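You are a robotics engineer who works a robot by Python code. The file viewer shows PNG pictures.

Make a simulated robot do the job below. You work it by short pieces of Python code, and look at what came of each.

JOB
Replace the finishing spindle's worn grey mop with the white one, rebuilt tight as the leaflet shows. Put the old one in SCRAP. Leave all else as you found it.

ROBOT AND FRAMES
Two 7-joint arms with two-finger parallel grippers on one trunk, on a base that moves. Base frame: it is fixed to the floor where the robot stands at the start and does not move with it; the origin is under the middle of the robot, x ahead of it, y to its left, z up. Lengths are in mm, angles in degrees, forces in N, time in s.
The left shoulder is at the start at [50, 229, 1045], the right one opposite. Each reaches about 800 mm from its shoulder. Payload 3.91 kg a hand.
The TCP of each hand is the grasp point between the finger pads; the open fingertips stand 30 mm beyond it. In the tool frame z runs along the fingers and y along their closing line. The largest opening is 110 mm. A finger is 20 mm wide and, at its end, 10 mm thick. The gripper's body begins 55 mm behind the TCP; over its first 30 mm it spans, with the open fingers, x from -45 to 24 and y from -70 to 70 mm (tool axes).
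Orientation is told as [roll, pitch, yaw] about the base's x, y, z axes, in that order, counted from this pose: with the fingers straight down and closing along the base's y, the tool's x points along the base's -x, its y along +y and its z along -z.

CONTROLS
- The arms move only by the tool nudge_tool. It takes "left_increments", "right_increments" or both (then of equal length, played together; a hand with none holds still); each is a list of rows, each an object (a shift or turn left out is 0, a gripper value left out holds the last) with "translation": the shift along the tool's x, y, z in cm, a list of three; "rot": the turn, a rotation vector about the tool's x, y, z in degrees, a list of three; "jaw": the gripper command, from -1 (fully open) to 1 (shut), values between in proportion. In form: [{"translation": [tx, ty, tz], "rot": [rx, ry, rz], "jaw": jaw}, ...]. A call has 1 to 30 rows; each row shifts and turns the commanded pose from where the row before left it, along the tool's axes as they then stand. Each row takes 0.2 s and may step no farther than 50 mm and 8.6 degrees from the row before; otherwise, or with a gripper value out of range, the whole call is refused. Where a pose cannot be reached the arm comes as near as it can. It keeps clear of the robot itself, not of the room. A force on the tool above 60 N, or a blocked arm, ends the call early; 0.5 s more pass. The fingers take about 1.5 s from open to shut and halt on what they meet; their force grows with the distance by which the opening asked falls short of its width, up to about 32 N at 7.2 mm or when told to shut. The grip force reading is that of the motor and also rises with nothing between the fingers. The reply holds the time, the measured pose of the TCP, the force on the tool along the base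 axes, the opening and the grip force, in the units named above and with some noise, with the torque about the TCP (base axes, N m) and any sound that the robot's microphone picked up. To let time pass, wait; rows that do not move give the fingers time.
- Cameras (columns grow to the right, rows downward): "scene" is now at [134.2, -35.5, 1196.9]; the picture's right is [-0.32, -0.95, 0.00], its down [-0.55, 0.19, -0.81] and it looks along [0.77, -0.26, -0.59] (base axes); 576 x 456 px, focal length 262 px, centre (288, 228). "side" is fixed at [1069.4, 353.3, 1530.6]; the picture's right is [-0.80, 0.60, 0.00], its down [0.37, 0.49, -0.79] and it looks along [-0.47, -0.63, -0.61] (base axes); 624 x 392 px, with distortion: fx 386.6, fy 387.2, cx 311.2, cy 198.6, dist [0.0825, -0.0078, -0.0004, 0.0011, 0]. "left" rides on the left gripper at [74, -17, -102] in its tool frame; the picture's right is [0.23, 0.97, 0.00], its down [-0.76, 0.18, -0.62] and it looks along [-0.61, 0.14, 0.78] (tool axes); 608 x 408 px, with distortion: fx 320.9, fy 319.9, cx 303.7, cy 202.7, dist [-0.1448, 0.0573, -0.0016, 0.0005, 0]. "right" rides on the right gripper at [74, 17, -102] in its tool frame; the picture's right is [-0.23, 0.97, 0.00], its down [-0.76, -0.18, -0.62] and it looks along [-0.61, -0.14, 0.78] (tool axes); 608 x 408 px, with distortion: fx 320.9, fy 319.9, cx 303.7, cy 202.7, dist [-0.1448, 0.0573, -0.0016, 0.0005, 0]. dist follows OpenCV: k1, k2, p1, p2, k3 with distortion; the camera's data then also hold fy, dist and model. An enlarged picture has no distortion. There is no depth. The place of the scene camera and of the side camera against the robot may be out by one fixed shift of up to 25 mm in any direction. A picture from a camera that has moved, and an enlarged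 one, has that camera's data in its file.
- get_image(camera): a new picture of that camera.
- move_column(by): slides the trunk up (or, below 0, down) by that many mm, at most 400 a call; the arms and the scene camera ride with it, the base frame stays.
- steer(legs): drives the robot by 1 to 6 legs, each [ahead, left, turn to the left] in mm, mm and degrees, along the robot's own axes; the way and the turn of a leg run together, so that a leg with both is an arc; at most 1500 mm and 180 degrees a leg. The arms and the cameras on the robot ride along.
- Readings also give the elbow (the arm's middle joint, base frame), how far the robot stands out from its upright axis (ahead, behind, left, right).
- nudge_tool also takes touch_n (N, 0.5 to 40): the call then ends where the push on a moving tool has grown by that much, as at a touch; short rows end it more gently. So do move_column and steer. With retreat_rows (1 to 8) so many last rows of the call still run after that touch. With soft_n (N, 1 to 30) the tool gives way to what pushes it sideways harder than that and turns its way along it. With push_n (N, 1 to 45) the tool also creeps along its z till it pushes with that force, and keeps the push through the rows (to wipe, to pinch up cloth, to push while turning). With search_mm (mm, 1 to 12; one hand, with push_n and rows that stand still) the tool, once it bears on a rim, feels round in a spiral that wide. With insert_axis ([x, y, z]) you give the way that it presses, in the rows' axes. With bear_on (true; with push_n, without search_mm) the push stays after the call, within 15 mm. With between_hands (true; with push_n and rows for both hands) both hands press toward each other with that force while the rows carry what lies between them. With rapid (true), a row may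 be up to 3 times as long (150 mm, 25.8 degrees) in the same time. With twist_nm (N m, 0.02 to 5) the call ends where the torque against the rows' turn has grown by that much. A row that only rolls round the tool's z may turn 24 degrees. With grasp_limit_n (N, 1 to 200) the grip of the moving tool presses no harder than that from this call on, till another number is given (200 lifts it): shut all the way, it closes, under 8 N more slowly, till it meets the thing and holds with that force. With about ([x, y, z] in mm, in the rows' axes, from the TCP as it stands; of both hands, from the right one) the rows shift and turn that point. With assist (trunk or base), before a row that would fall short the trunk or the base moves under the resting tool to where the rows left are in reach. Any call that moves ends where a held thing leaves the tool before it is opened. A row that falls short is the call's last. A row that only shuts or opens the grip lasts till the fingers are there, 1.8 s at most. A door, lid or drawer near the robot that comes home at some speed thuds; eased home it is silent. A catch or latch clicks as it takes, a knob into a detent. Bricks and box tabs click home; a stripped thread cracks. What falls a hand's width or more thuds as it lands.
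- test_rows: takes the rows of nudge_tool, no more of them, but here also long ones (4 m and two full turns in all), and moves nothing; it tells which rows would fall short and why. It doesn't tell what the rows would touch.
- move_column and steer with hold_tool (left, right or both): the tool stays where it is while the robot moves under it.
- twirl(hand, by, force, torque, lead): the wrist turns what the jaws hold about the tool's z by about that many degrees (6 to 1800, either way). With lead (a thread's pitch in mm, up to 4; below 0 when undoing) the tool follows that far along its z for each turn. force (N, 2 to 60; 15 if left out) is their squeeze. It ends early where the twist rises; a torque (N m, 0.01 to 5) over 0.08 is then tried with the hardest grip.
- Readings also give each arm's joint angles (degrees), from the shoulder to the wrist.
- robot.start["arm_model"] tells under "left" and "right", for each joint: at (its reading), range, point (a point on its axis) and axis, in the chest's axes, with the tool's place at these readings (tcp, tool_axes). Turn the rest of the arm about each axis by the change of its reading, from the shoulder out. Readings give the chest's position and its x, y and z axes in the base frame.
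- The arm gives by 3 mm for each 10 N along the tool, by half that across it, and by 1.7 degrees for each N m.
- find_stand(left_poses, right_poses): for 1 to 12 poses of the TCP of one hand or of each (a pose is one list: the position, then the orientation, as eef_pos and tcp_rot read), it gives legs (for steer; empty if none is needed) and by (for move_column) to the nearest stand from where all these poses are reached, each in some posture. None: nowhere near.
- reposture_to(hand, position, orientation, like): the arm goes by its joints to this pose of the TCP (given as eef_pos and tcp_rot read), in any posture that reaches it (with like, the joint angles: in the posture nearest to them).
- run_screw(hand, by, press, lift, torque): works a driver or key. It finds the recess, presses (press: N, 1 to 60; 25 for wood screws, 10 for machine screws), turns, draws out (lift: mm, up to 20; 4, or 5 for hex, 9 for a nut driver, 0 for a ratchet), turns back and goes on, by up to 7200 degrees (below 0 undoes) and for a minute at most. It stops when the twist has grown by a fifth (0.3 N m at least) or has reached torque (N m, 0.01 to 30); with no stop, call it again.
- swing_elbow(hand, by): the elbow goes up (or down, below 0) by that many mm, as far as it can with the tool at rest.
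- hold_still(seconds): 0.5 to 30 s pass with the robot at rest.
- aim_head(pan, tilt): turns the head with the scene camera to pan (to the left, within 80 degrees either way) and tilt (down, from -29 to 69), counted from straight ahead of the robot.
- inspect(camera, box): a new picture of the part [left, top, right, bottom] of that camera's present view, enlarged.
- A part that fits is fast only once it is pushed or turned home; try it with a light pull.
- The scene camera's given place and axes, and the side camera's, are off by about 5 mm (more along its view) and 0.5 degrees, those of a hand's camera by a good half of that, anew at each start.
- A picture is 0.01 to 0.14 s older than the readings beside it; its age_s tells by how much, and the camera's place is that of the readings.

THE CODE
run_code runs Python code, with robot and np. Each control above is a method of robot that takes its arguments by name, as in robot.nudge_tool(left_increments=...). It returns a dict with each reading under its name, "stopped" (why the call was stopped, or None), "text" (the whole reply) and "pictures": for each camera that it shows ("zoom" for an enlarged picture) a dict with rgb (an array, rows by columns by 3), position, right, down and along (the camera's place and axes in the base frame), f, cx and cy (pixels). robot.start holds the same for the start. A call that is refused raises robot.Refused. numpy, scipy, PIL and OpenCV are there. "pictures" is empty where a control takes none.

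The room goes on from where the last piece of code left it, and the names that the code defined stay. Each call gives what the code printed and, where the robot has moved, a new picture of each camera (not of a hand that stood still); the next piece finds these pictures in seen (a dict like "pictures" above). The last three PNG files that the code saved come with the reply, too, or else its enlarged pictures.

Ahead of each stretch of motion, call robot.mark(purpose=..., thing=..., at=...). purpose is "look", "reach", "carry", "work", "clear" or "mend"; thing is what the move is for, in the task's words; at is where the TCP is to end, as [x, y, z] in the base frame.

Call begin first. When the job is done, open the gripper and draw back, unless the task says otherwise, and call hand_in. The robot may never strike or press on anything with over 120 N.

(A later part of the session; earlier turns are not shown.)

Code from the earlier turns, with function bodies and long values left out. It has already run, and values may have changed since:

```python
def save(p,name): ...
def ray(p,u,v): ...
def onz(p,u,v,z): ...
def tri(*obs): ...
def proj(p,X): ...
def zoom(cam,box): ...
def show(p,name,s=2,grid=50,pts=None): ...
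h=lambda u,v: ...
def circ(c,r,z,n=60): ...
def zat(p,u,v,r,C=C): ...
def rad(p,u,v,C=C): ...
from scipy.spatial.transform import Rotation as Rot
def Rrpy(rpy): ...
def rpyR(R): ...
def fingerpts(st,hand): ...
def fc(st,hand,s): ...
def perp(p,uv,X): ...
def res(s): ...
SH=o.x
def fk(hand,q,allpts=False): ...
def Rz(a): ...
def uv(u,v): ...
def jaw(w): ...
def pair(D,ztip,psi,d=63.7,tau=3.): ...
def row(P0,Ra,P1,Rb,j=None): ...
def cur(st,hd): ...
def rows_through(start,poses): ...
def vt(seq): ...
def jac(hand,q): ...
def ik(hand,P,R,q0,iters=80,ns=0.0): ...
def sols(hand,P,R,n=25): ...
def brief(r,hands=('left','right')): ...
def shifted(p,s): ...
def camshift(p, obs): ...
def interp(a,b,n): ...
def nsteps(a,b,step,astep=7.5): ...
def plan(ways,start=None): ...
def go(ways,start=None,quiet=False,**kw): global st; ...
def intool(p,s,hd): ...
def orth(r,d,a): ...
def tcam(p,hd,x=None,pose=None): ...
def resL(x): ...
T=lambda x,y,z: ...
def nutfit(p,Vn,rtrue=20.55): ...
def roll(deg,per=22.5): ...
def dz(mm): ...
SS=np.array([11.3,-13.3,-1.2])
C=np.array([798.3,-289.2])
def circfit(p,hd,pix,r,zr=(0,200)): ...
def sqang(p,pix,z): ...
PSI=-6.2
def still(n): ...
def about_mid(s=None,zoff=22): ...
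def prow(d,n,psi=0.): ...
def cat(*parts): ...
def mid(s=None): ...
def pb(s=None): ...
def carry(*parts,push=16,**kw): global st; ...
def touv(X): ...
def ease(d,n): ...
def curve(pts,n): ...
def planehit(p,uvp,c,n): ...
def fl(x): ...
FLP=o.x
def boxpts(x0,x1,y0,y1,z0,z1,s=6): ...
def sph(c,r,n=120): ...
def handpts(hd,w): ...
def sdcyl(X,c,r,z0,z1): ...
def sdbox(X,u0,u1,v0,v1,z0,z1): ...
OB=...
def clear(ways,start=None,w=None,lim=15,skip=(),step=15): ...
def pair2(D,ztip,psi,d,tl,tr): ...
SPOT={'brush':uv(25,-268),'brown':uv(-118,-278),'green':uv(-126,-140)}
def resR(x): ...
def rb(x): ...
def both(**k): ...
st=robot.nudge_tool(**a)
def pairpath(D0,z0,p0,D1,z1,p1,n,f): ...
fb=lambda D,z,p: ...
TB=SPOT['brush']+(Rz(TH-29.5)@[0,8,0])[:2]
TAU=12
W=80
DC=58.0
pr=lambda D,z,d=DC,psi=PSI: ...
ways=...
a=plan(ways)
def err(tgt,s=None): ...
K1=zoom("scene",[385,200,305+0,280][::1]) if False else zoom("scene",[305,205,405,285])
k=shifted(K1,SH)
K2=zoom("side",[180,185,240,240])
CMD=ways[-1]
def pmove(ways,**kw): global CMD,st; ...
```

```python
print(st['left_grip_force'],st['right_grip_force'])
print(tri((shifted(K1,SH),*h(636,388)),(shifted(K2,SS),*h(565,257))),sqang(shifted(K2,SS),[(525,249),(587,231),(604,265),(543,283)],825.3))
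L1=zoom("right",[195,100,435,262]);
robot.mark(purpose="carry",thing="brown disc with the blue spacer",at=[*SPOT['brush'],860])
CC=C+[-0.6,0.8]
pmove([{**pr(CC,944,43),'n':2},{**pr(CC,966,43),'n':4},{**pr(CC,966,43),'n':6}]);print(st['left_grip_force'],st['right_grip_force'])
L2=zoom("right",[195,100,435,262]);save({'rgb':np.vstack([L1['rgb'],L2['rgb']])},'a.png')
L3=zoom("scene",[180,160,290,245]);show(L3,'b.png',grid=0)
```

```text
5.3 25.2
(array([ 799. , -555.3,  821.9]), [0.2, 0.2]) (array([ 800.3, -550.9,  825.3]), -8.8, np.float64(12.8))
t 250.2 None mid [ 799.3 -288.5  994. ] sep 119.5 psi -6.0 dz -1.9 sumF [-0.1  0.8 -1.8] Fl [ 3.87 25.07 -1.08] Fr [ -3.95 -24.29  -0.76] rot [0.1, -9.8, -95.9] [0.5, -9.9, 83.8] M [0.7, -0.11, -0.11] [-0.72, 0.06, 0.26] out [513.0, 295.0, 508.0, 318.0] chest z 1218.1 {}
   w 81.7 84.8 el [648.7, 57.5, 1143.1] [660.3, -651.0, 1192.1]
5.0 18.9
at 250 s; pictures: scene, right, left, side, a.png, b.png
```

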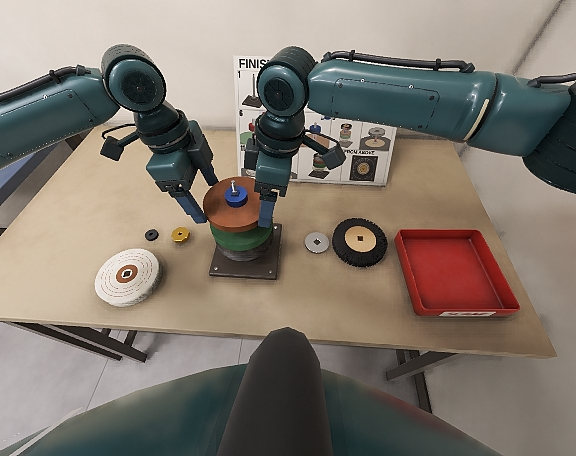

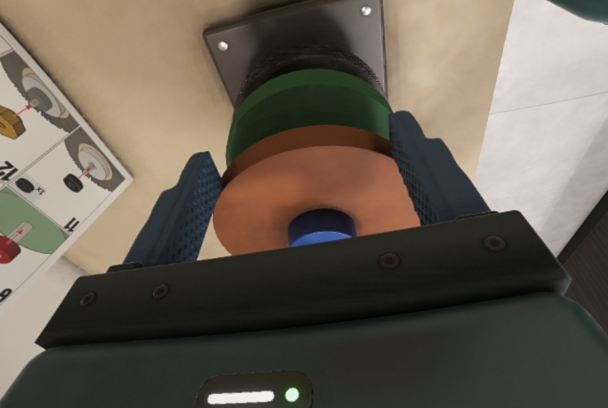

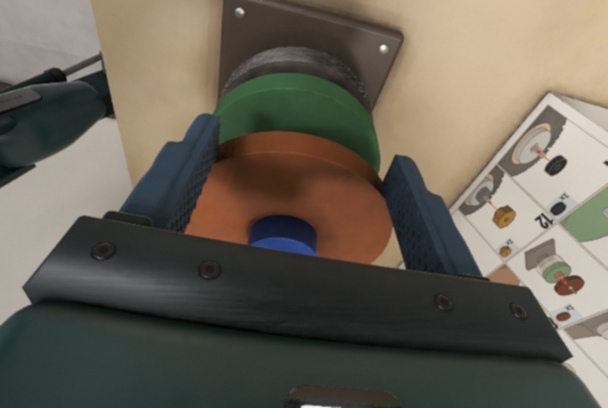

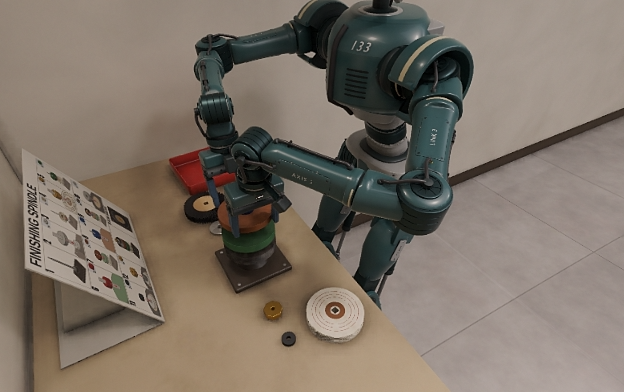

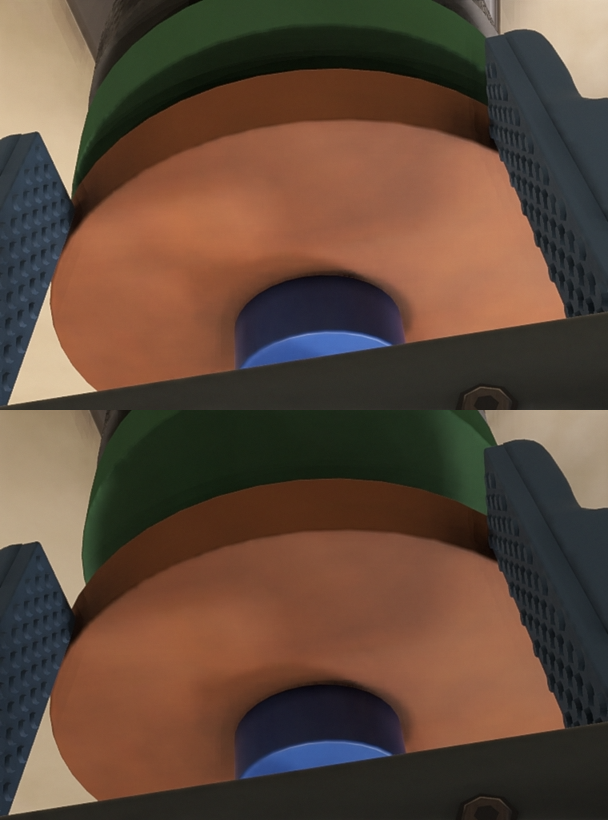

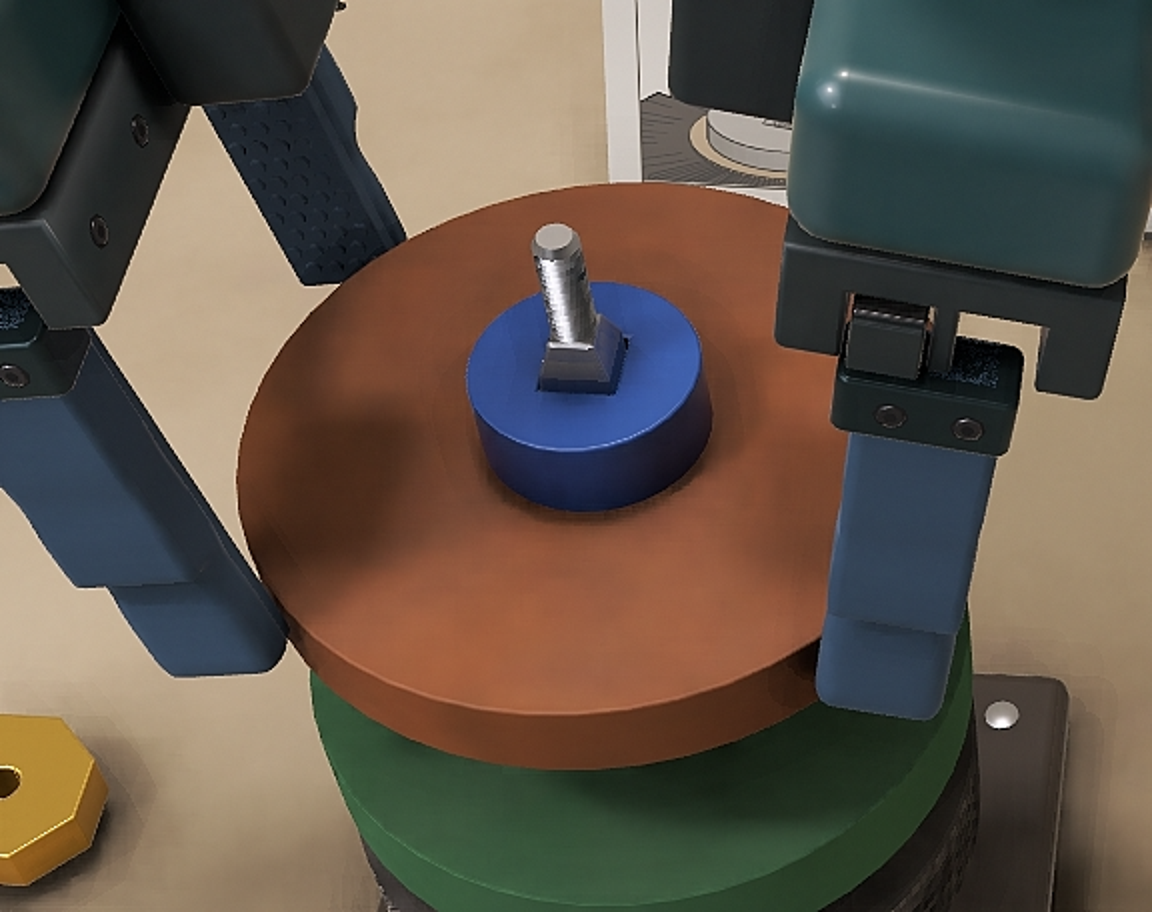

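```python
OB['stack']=lambda X:sdcyl(X,C,62.5,858,920);OB['spacer']=lambda X:sdcyl(X,C,20,858,936)
SPOT['brush']=np.array([799.0,-554.5])
def slow(pts,d=43,lat=6.,ver=10.,rot=1.5,start=None):
    """pts: (D,z,psi) corner points, first = start. one-row ways at limited speed, with soft start and end"""
    P=np.array([[p[0][0],p[0][1],p[1],p[2] if len(p)>2 else PSI] for p in pts],float)
    dP=np.diff(P,axis=0);cost=np.sqrt((np.linalg.norm(dP[:,:2],axis=1)/lat)**2+(dP[:,2]/ver)**2+(dP[:,3]/rot)**2)
    L=np.r_[0,np.cumsum(cost)];n=max(2,int(np.ceil(L[-1]+1)))
    wgt=np.ones(n);wgt[0]=wgt[-1]=0.5;s=np.cumsum(wgt)/wgt.sum()*L[-1]
    Q=np.stack([np.interp(s,L,P[:,k]) for k in range(4)],1)
    return [{**pr(q[:2],q[2],d,q[3]),'n':1} for q in Q]
def prun(ways,tail=3):
    ways=ways+[{**ways[-1],'n':1}]*tail
    k=int(np.ceil(len(ways)/30));m=int(np.ceil(len(ways)/k))
    for i in range(0,len(ways),m):
        pmove(ways[i:i+m])
        A=np.linalg.norm((np.array(st['left_wrist_force'])-np.array(st['right_wrist_force']))[:2])/2
        if st['stopped'] or A<10 or 'heard' in st: print('CHECK',A,st.get('heard'));return False
    return True
B=SPOT['brush']
pts=[(CC,966),(CC,1036),(uv(1,-15),1041),(uv(8,-90),1041),(uv(22,-230),960),(B,900),(B,850)]
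print(clear([pr(p[0],p[1],56) for p in pts],pr(CC,966,56),w=84,lim=20))
ways=slow(pts);print(len(ways))
prun(ways)
L2=zoom("right",[195,100,435,262]);save({'rgb':np.vstack([L1['rgb'],L2['rgb']])},'a.png')
```

```text
{}
62
t 255.0 None mid [ 800.5 -374.4 1069.4] sep 120.1 psi -5.9 dz 0.1 sumF [-0.6  0.6 -1.5] Fl [ 4.3 27.1  0.2] Fr [ -4.9 -26.5  -1.7] rot [0.0, -9.8, -95.9] [0.4, -9.8, 83.8] M [0.8, -0.07, -0.08] [-0.8, 0.04, 0.26] out [523.0, 295.0, 440.0, 396.0] chest z 1220.3 {}
   w 81.8 84.7 el [697.0, -19.3, 1171.0] [637.8, -723.3, 1226.9]
t 259.8 None mid [ 799.2 -496.9 1002. ] sep 119.8 psi -6.4 dz -1.6 sumF [ 0.   0.8 -1.8] Fl [ 1.9 25.  -0.7] Fr [ -1.9 -24.2  -1.1] rot [0.1, -9.7, -96.3] [0.5, -10.0, 83.4] M [0.68, -0.12, -0.22] [-0.71, 0.1, 0.16] out [536.0, 295.0, 331.0, 485.0] chest z 1216.8 {}
   w 82.2 84.7 el [713.1, -123.7, 1146.8] [576.5, -806.2, 1196.2]
t 264.0 None mid [ 802.4 -556.   876.8] sep 118.4 psi -6.9 dz -1.0 sumF [-0.3  0.5 -2.3] Fl [-0.32 22.89 -1.02] Fr [-2.000e-02 -2.235e+01 -1.280e+00] rot [0.0, -9.7, -96.3] [0.4, -10.0, 83.0] M [0.64, -0.05, -0.22] [-0.66, 0.04, -0.07] out [545.0, 295.0, 295.0, 499.0] chest z 1219.7 {}
   w 82.2 84.1 el [687.8, -192.5, 1095.0] [556.1, -816.2, 1146.4]
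at 264 s; pictures: scene, right, left, side, a.png
```

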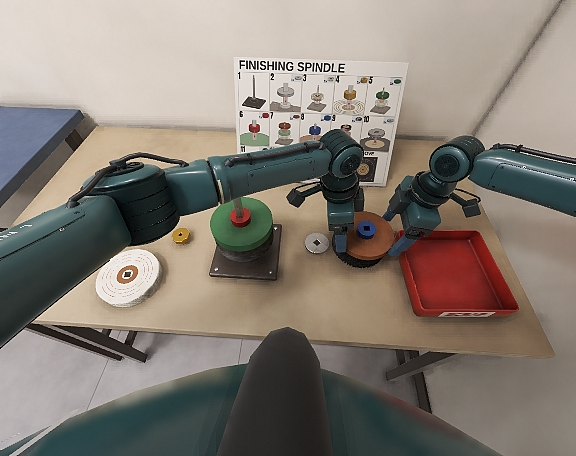

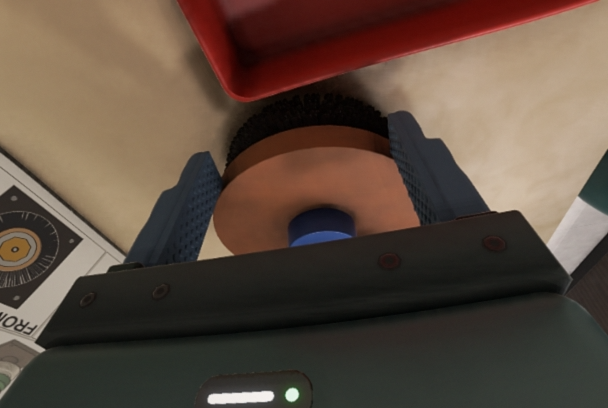

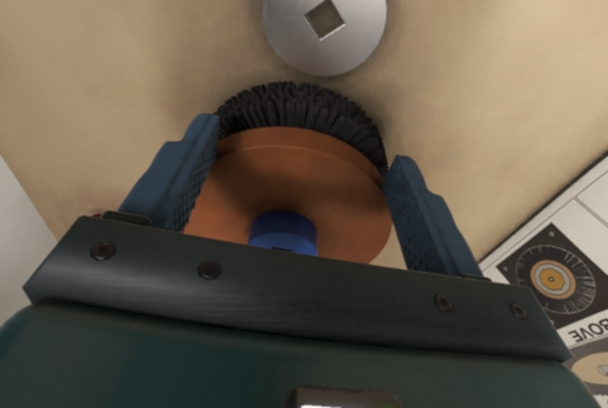

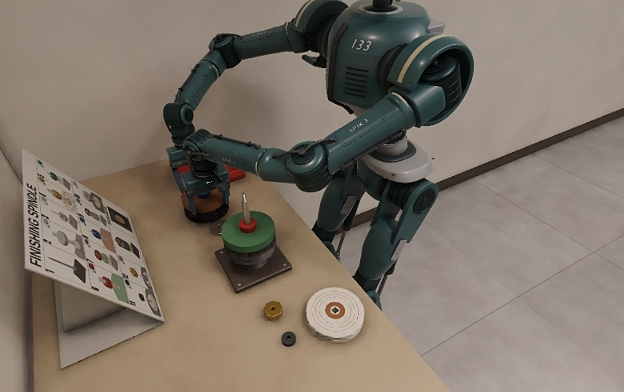

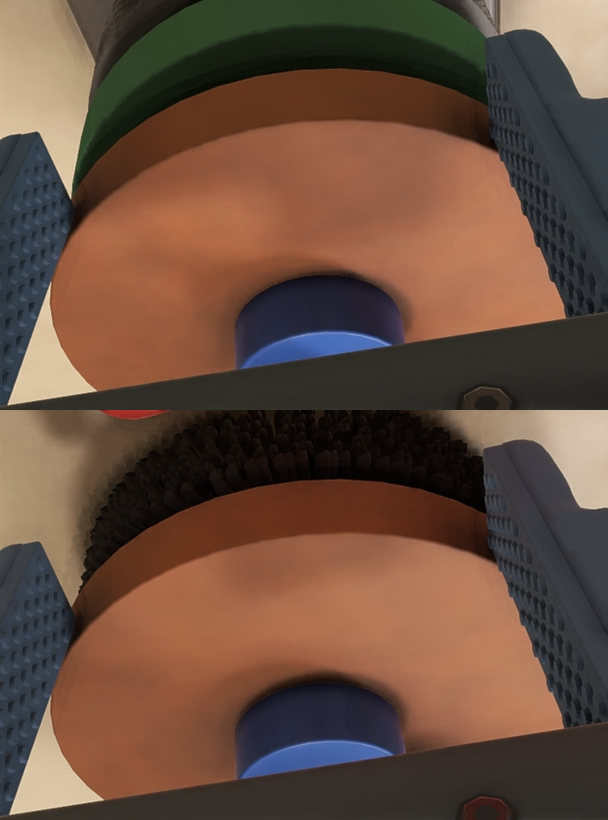

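```python
def sumF(): 
    k='_mean force' if 'left_mean force' in st else '_wrist_force'
    return np.array(st['left'+k])+np.array(st['right'+k])
def settle(D,z,zmin,d=43,psi=PSI,step=2,thr=1.0):
    while z>zmin and sumF()[2]<thr and not st['stopped']:
        z-=step;pmove([{**pr(D,z,d,psi),'n':1},{**pr(D,z,d,psi),'n':3}])
    return z
B2=B+[-2,2]
prun(slow([(B,850),(B2,840),(B2,832)],ver=5))
zb=settle(B2,832,822);print(zb)
```

```text
t 265.7 None mid [ 800.1 -553.   862.8] sep 120.8 psi -6.1 dz 0.5 sumF [ 0.1 -0.8 12.2] Fl [ 0.42 22.35  8.59] Fr [ -0.27 -23.12   3.62] rot [0.0, -10.2, -96.1] [0.3, -10.4, 83.2] M [0.49, 0.14, -0.19] [-0.59, 0.13, -0.02] out [542.0, 295.0, 295.0, 497.0] chest z 1217.2 {}
   w 82.2 84.1 el [687.2, -190.1, 1090.9] [559.5, -810.5, 1140.5]
832
at 266 s; pictures: scene, right, left, side
```

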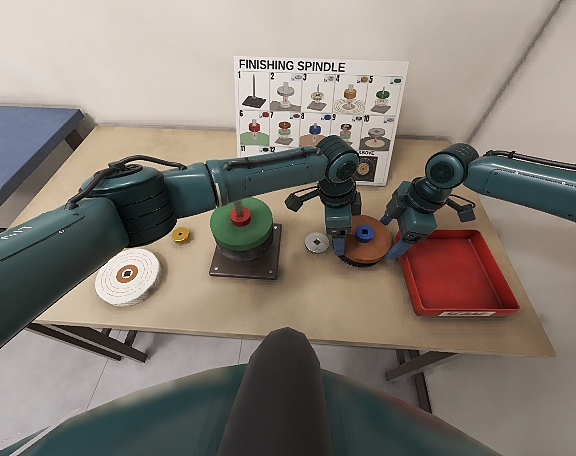

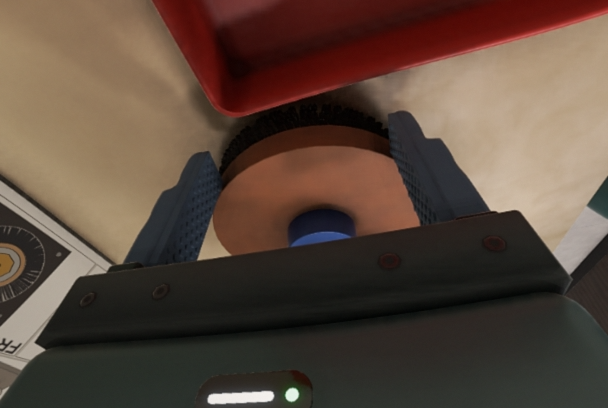

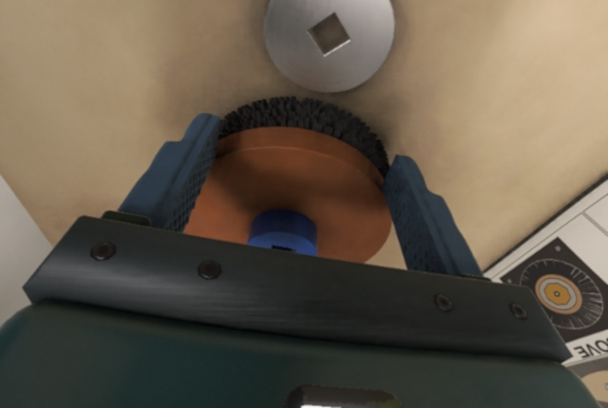

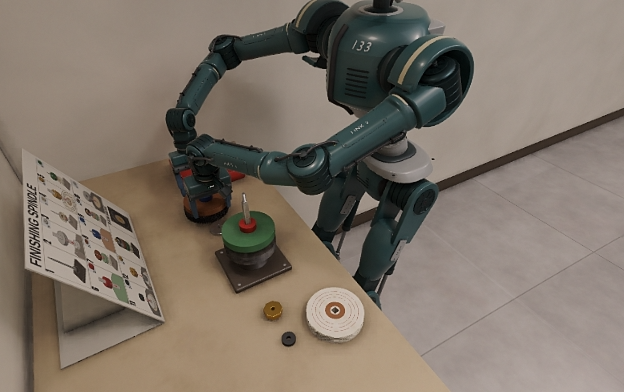

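```python
robot.mark(purpose="clear",thing="brown disc",at=[*B2,900])
OB['brush']=lambda X:np.minimum(sdcyl(X,B,62.5,800,842),sdcyl(X,B,20,800,858))
SET={'brown':(B2.copy(),833.5)}
pmove([{**pr(B2,833.5,56),'n':4},{**pr(B2,835,66),'n':3}])
robot.mark(purpose="reach",thing="green disc",at=[*C,935])
ways=[{**pr(B2,880,66),'step':23},{**pr(uv(15,-215),985,66),'step':35},{**pr(uv(4,-140),1038,66),'step':35},{**pr(uv(0,-25),1038,66),'step':35},{**pr(C,1005,66),'step':22},{**pr(C,930,66),'step':26},{**pr(C,905.5,65),'step':9}]
print(clear(ways,CMD,lim=15))
pmove(ways);err(CMD)
M1=zoom("scene",[325,205,405,275]);show(M1,'a.png')
```

```text
t 267.4 stopped in row 7 (left hand): the held thing left the tool; the commanded pose is now the measured one mid [ 799.4 -552.5  864.2] sep 131.1 psi -5.8 dz 1.3 sumF [ 0.   1.4 -0.5] Fl [0.2 1.  0.2] Fr [-0.2  0.4 -0.7] rot [0.2, -12.0, -96.3] [0.4, -12.2, 83.8] M [-0.01, 0.0, 0.02] [0.01, -0.01, 0.01] out [541.0, 295.0, 295.0, 502.0] chest z 1217.6 {}
   w 79.0 80.5 el [685.4, -176.5, 1087.9] [549.5, -816.9, 1139.2]
{('left', 'finger', 'brush'): (12.0, 0), ('right', 'finger', 'brush'): (10.8, 0), ('left', 'finger', 'stack'): (5.4, 6), ('right', 'finger', 'stack'): (5.8, 6)}
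t 272.1 None mid [ 800.  -290.6  938.2] sep 132.1 psi -6.7 dz 4.7 sumF [-0.1  3.6 14. ] Fl [ 0.6  3.2 13.6] Fr [-0.7  0.4  0.4] rot [-0.2, -12.2, -96.3] [0.3, -12.1, 83.8] M [-0.02, 0.53, -0.12] [0.0, -0.04, 0.0] out [513.0, 295.0, 510.0, 331.0] chest z 1216.8 {}
   w 78.9 80.5 el [635.6, 60.3, 1116.9] [655.7, -659.9, 1159.6]
  err left [ 1.7 -6.6  5.7] [-0.2  0.2 -0.1]
  err right [1.7 3.9 1. ] [0.1 0.3 0.1]
at 272 s; pictures: scene, right, left, side, a.png
```

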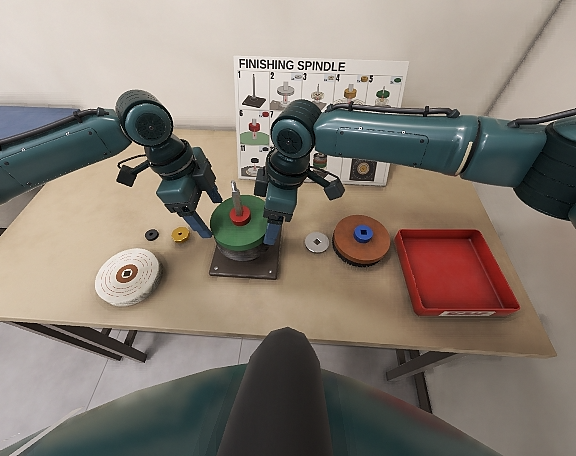

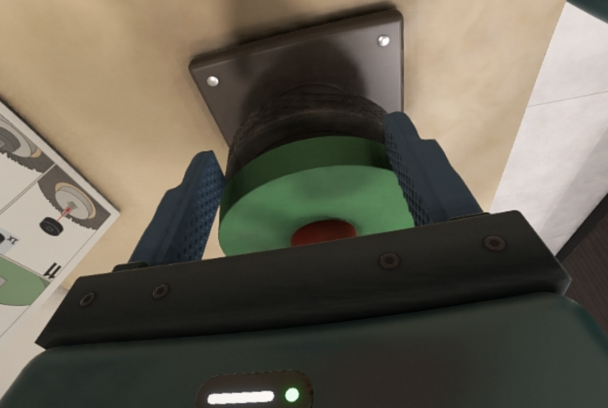

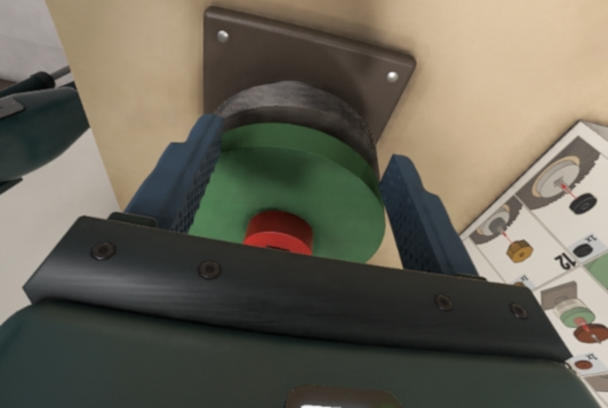

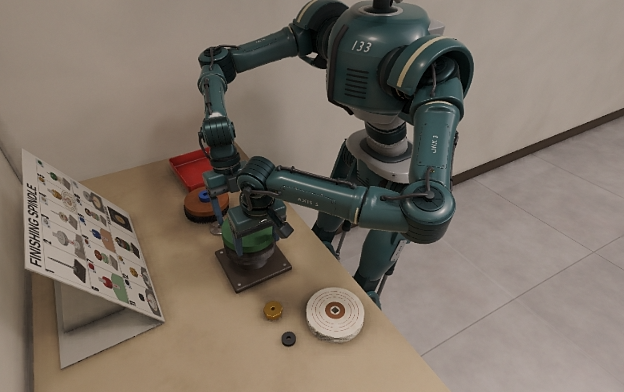

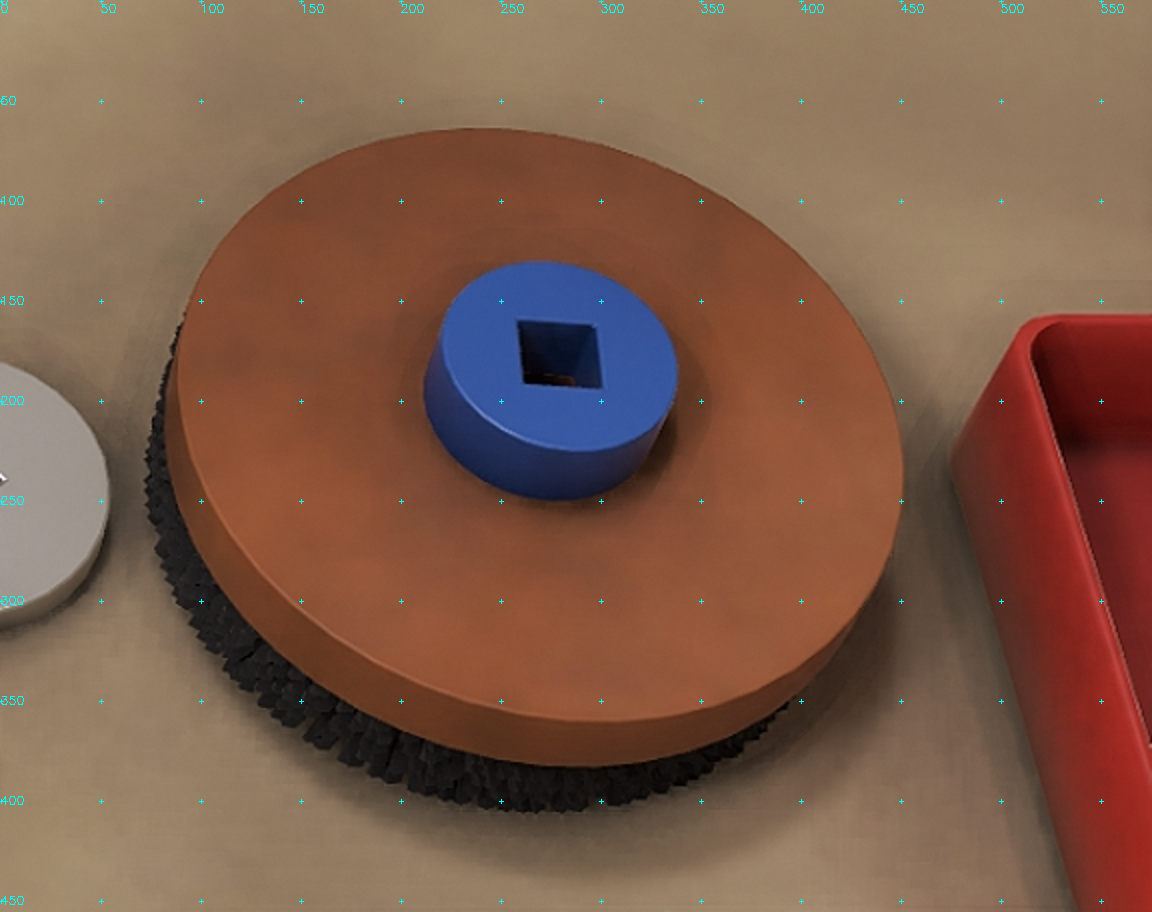

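```python
def pmove(ways,**kw):
    global CMD,st
    a=plan(ways,CMD);t=robot.test_rows(**a)
    if 'every row is in reach' not in t['text']: print('NOT MOVED',t['text']);raise RuntimeError('unreachable')
    st=robot.nudge_tool(**a,**kw)
    CMD={hd:(cur(st,hd) if st['stopped'] else [w[hd] for w in ways if hd in w][-1] if any(hd in w for w in ways) else CMD[hd]) for hd in('left','right')};pb()
    print('   w',st['left_gripper_width'],st['right_gripper_width'],'el',st['left_elbow'],st['right_elbow'])
def resync(gain=1.0):
    global CMD
    CMD={hd:(CMD[hd][0]+gain*(cur(st,hd)[0]-CMD[hd][0]),CMD[hd][1]) for hd in('left','right')}
CMD={'left':(CMD['left'][0]+[1.5,-7.5,0.3],CMD['left'][1]),'right':(CMD['right'][0]+[1.7,3.9,0.8],CMD['right'][1])}
robot.mark(purpose="mend",thing="green disc",at=[*C,935])
pmove([{**pr(C,906,62),'n':3,'w':{'left':80,'right':80}},{**pr(C,906,62),'n':2}]);err(CMD)
```

```text
t 273.3 None mid [ 798.  -287.4  934.6] sep 136.4 psi -5.3 dz 0.6 sumF [-0.2 -0.2  1. ] Fl [ 0.13 -0.19  0.98] Fr [-0.29 -0.05 -0.03] rot [0.1, -12.1, -96.2] [0.3, -12.1, 83.9] M [0.0, -0.02, -0.03] [0.01, -0.01, -0.01] out [511.0, 295.0, 514.0, 332.0] chest z 1216.5 {}
   w 79.0 80.5 el [631.4, 61.2, 1115.7] [653.8, -661.5, 1159.0]
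  err left [-1.3  1.9 -0.4] [-0.1 -0.1  0. ]
  err right [ 0.8  1.7 -1. ] [0.1 0.3 0.2]
at 273 s; pictures: scene, left, side
```

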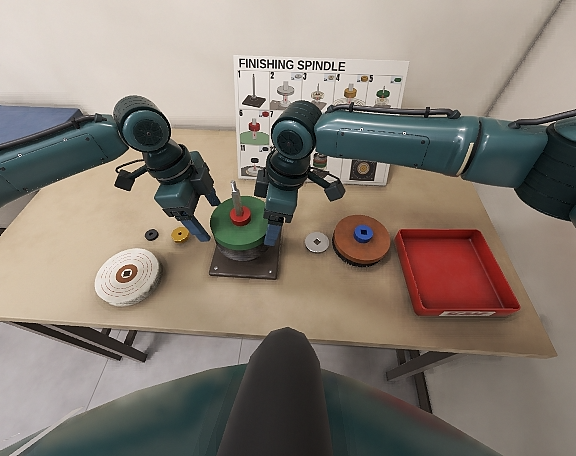

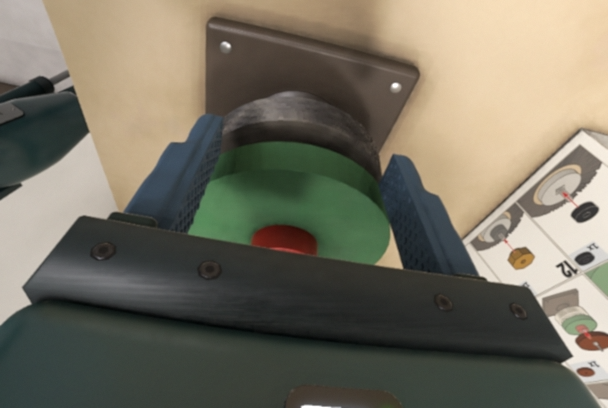

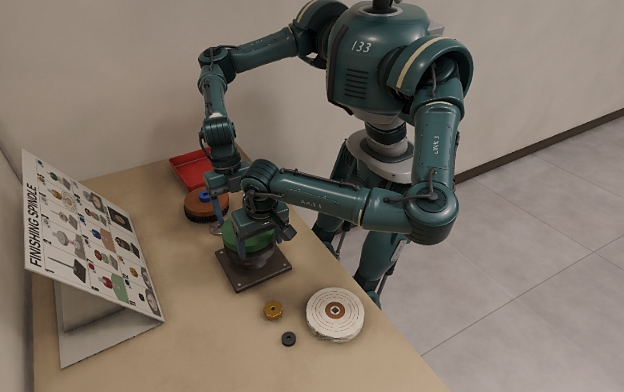

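```python
resync(0.6)
robot.mark(purpose="reach",thing="green disc",at=[*C,935])
pmove([{**pr(C,906,58),'n':2},{**pr(C,906,44),'n':5},{**pr(C,906,44),'n':3}]);print(st['left_grip_force'],st['right_grip_force'])
L1=zoom("right",[195,100,435,262]);GR={'green':dict(st)}
CC=C+0.25*sumF()[:2];print(CC-C)
robot.mark(purpose="carry",thing="green disc with the red spacer",at=[*SPOT['green'],836])
prun(slow([(C,906),(CC,912),(CC,932)],d=43,ver=7))
L2=zoom("right",[195,100,435,262]);save({'rgb':np.vstack([L1['rgb'],L2['rgb']])},'a.png')
```

```text
t 275.4 None mid [ 798.8 -288.8  934.8] sep 123.1 psi -6.3 dz 3.1 sumF [-5.3 -0.4  8.5] Fl [ 1.74 27.08  3.04] Fr [ -7.05 -27.49   5.42] rot [0.0, -9.6, -96.2] [0.8, -10.0, 84.0] M [0.73, -0.03, -0.34] [-0.68, 0.17, 0.46] out [514.0, 295.0, 504.0, 319.0] chest z 1216.6 {}
   w 79.3 80.7 el [640.8, 51.2, 1113.6] [659.5, -649.0, 1161.3]
0.9 3.3
[-1.3275 -0.1025]
t 277.1 None mid [ 799.3 -289.2  958.4] sep 121.5 psi -5.5 dz 2.8 sumF [ 0.   0.2 -1. ] Fl [ 3.44 27.29  0.05] Fr [ -3.4  -27.13  -1.03] rot [0.2, -9.4, -96.3] [0.7, -9.5, 84.1] M [0.75, -0.15, -0.37] [-0.75, 0.14, 0.48] out [513.0, 295.0, 506.0, 318.0] chest z 1215.5 {}
   w 79.7 80.7 el [641.9, 53.8, 1125.4] [659.2, -647.1, 1172.5]
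at 277 s; pictures: scene, right, left, side, a.png
```

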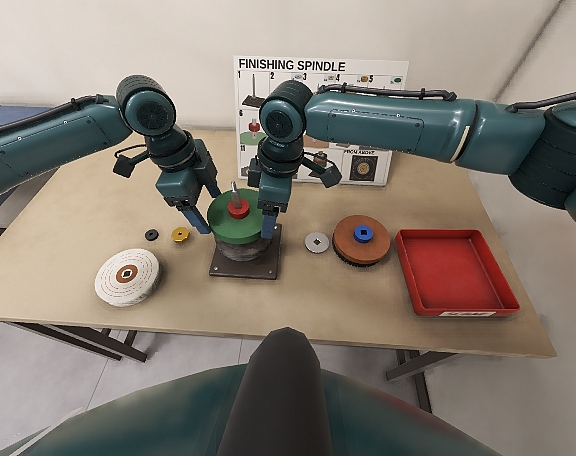

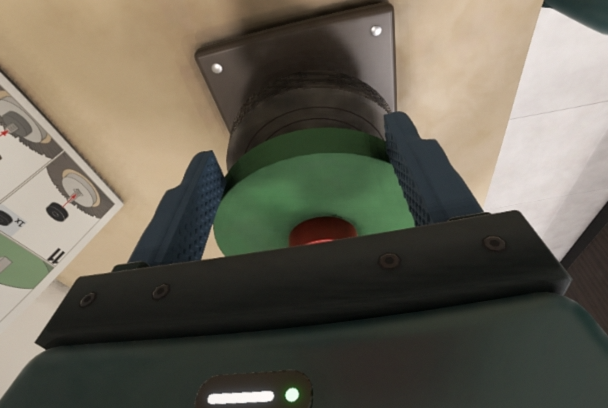

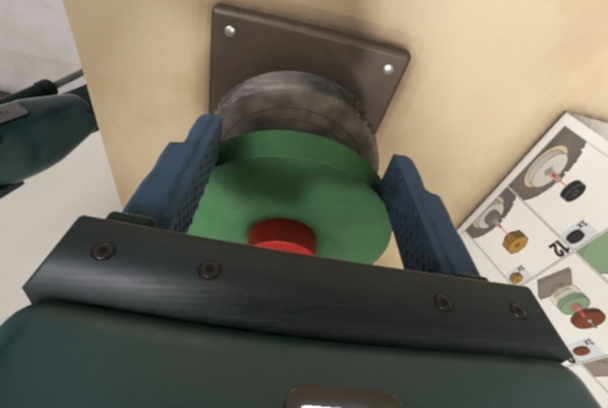

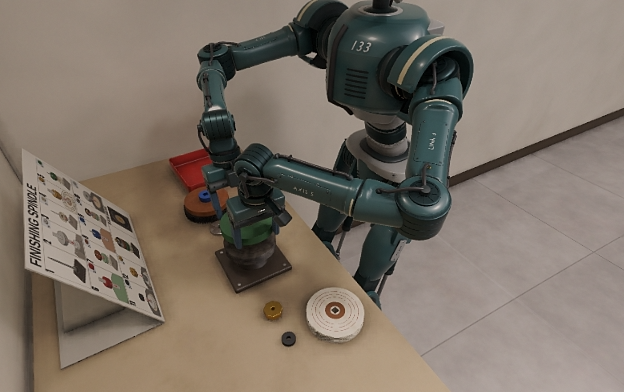

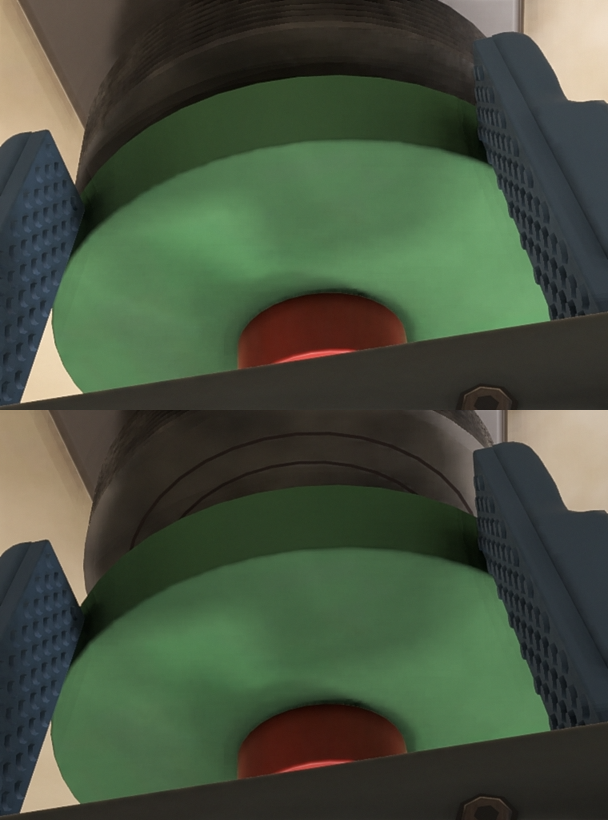

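```python
OB['stack']=lambda X:sdcyl(X,C,62.5,858,883);OB['spacer']=lambda X:sdcyl(X,C,20,858,900)
G=SPOT['green']=uv(-124,-142)
pts=[(CC,932),(CC,1034),(uv(-8,-8),1040),(uv(-60,-62),1040),(uv(-118,-134),940),(G,890),(G,818)]
print(clear([pr(p[0],p[1],57) for p in pts]+[pr(G,807,57),pr(G,807,66)],pr(CC,932,57),w=84,lim=20))
ways=slow(pts,lat=7,ver=11);print(len(ways))
if prun(ways):
    L2=zoom("right",[195,100,435,262]);save({'rgb':np.vstack([L1['rgb'],L2['rgb']])},'a.png')
```

```text
{('left', 'finger', 'shaft'): (9.6, 4), ('left', 'finger', 'plate'): (1.0, 8), ('left', 'finger', 'table'): (4.1, 7), ('left', 'body', 'stack'): (5.6, 8), ('right', 'finger', 'table'): (4.1, 7)}
50
t 282.9 None mid [ 714.7 -364.  1036.8] sep 122.9 psi -5.6 dz 5.3 sumF [ 0.6  0.7 -1.5] Fl [ 5.1 33.4  1.4] Fr [ -4.5 -32.7  -2.9] rot [0.1, -9.1, -96.1] [0.7, -9.1, 84.0] M [0.9, -0.07, -0.27] [-0.99, 0.06, 0.38] out [437.0, 295.0, 467.0, 414.0] chest z 1218.2 {}
   w 80.7 80.9 el [676.6, 13.5, 1151.3] [623.7, -745.3, 1210.4]
t 288.2 None mid [ 661.5 -416.8  843.7] sep 123.5 psi -6.0 dz 1.6 sumF [ 0.6 -0.3 -1.1] Fl [ 4.46 26.53 -0.12] Fr [ -3.84 -26.83  -0.96] rot [0.1, -9.3, -96.2] [0.6, -9.4, 83.9] M [0.75, -0.08, -0.25] [-0.78, 0.08, 0.39] out [390.0, 295.0, 413.0, 469.0] chest z 1218.5 {}
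   w 80.7 81.2 el [652.8, -24.9, 1054.3] [573.2, -784.1, 1118.0]
at 288 s; pictures: scene, right, left, side, a.png
```

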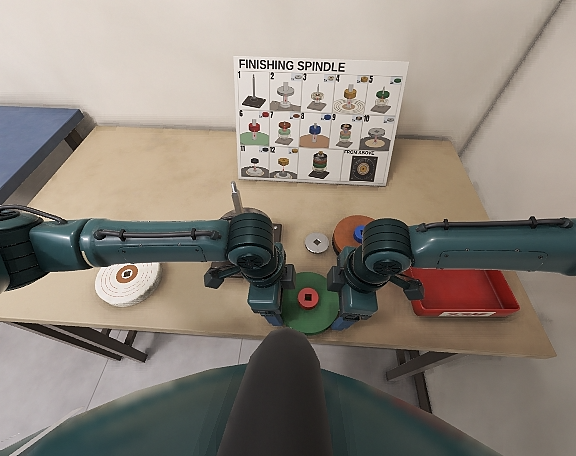

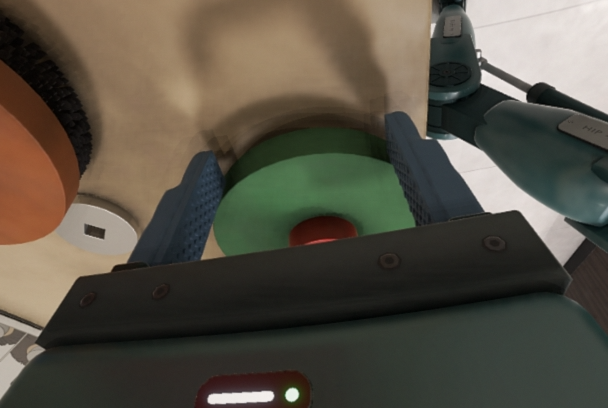

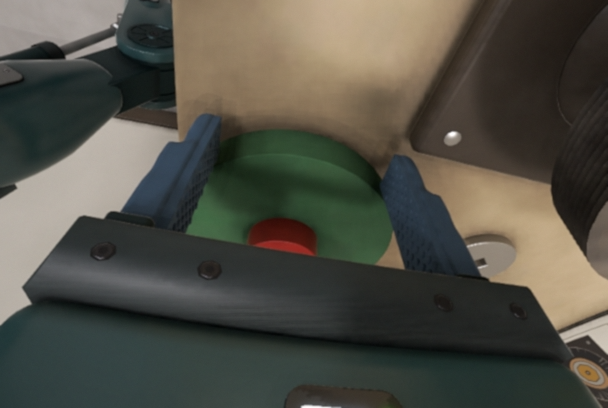

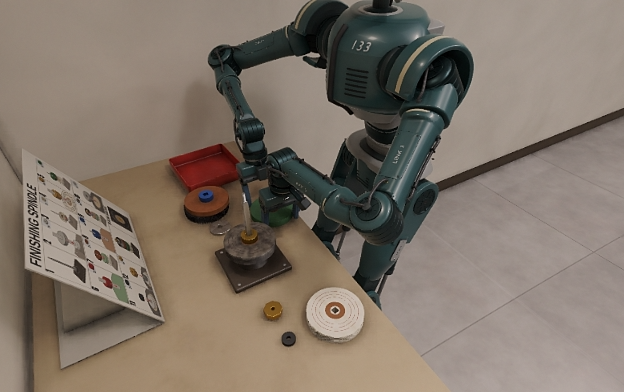

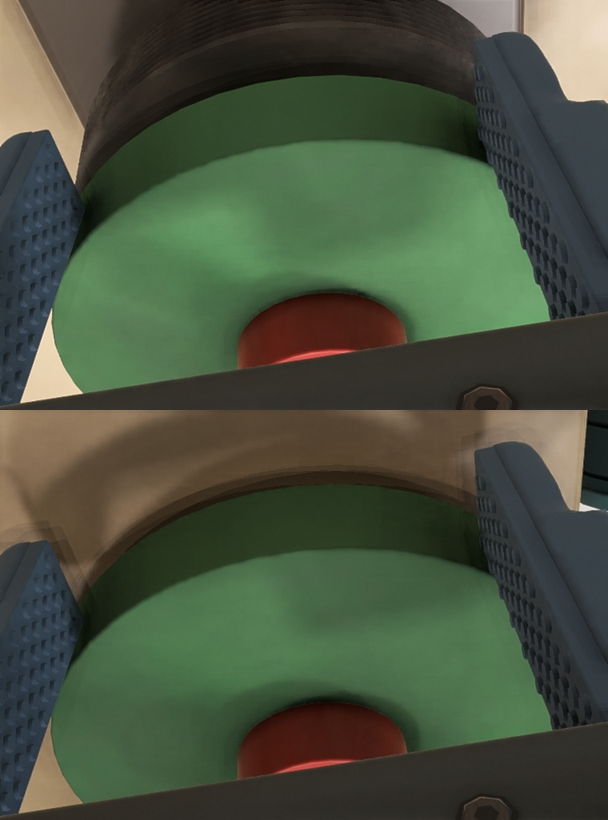

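```python
G2=uv(-125,-150)
prun(slow([(G,818),(G2,815),(G2,810.5)],lat=4,ver=3))
zg=settle(G2,810.5,802,step=1.5);print(zg)
```

```text
t 289.9 None mid [ 659.8 -425.6  837.6] sep 119.7 psi -6.8 dz 1.0 sumF [-0.5 -0.9  5.8] Fl [ 2.21 28.11  2.88] Fr [ -2.69 -29.04   2.97] rot [0.1, -9.4, -96.6] [0.8, -9.4, 83.6] M [0.75, -0.03, -0.37] [-0.77, 0.16, 0.19] out [388.0, 295.0, 404.0, 475.0] chest z 1218.5 {}
   w 80.7 81.2 el [652.1, -36.6, 1051.0] [566.1, -793.4, 1119.2]
810.5
at 290 s; pictures: scene, right, left, side
```

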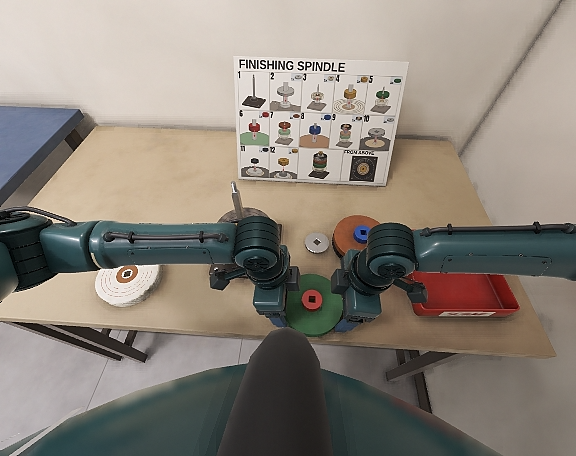

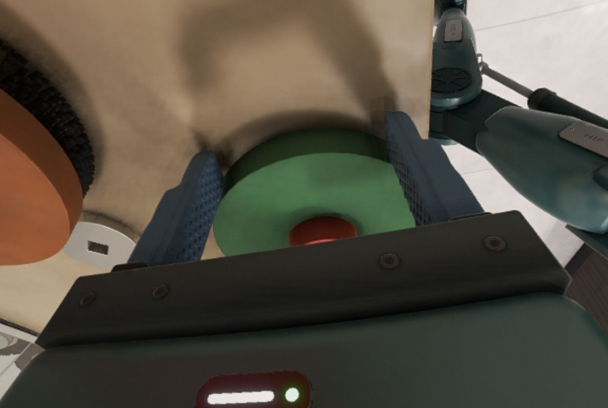

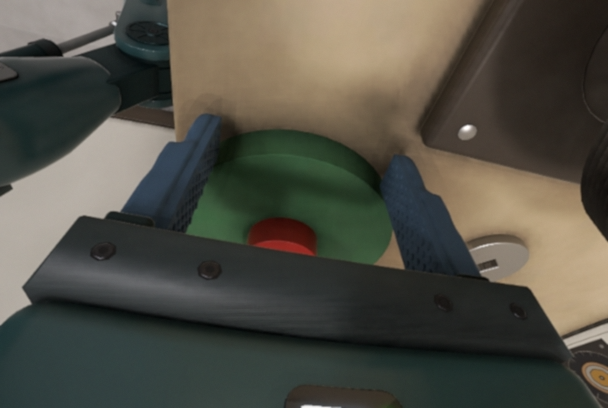

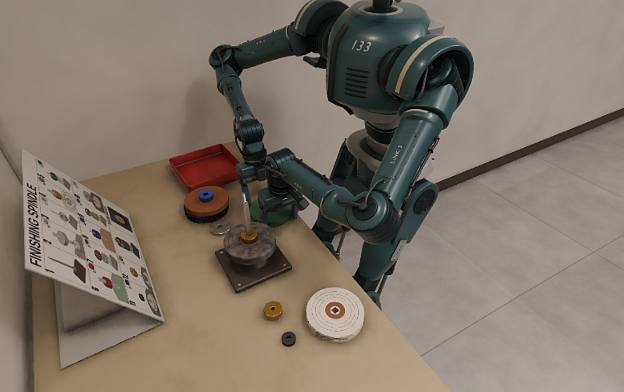

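```python
SET['green']=(G2.copy(),810.5);SETST={'green':dict(st)}
def release(D,z,psi=PSI,d1=62,w=90):
    pmove([{**pr(D,z+0.5,56,psi),'n':4},{**pr(D,z+1,59,psi),'n':1,'w':{'left':w,'right':w}},{**pr(D,z+2,d1,psi),'n':1},{**pr(D,z+30,d1+2,psi),'n':2}])
robot.mark(purpose="clear",thing="green disc",at=[*G2,870])
N2=shifted(zoom("side",[215,180,285,270]),SS);show(N2,'a.png')
release(G2,810.5,d1=60,w=88);err(CMD)
OB['green']=lambda X:np.minimum(sdcyl(X,G2,62.5,800,821),sdcyl(X,G2,20,800,837))
N3=shifted(zoom("side",[305,282,367,346]),SS);show(N3,'b.png')
```

```text
t 291.9 None mid [ 658.  -425.6  869.4] sep 135.5 psi -7.3 dz 3.0 sumF [-0.1  0.   1.8] Fl [ 0.  -0.5  0.7] Fr [-0.1  0.5  1.1] rot [0.3, -11.9, -96.0] [0.5, -12.1, 83.5] M [-0.04, 0.01, 0.0] [-0.02, 0.0, -0.01] out [390.0, 295.0, 423.0, 493.0] chest z 1218.9 {}
   w 87.7 88.4 el [657.7, -18.1, 1065.5] [560.8, -806.7, 1138.1]
  err left [ 1.4 -1.4  1.1] [ 0.1 -0.3  0.3]
  err right [-1.2 -0.1 -1.9] [ 0.2  0.5 -0.2]
at 292 s; pictures: scene, right, left, side, a.png, b.png
```

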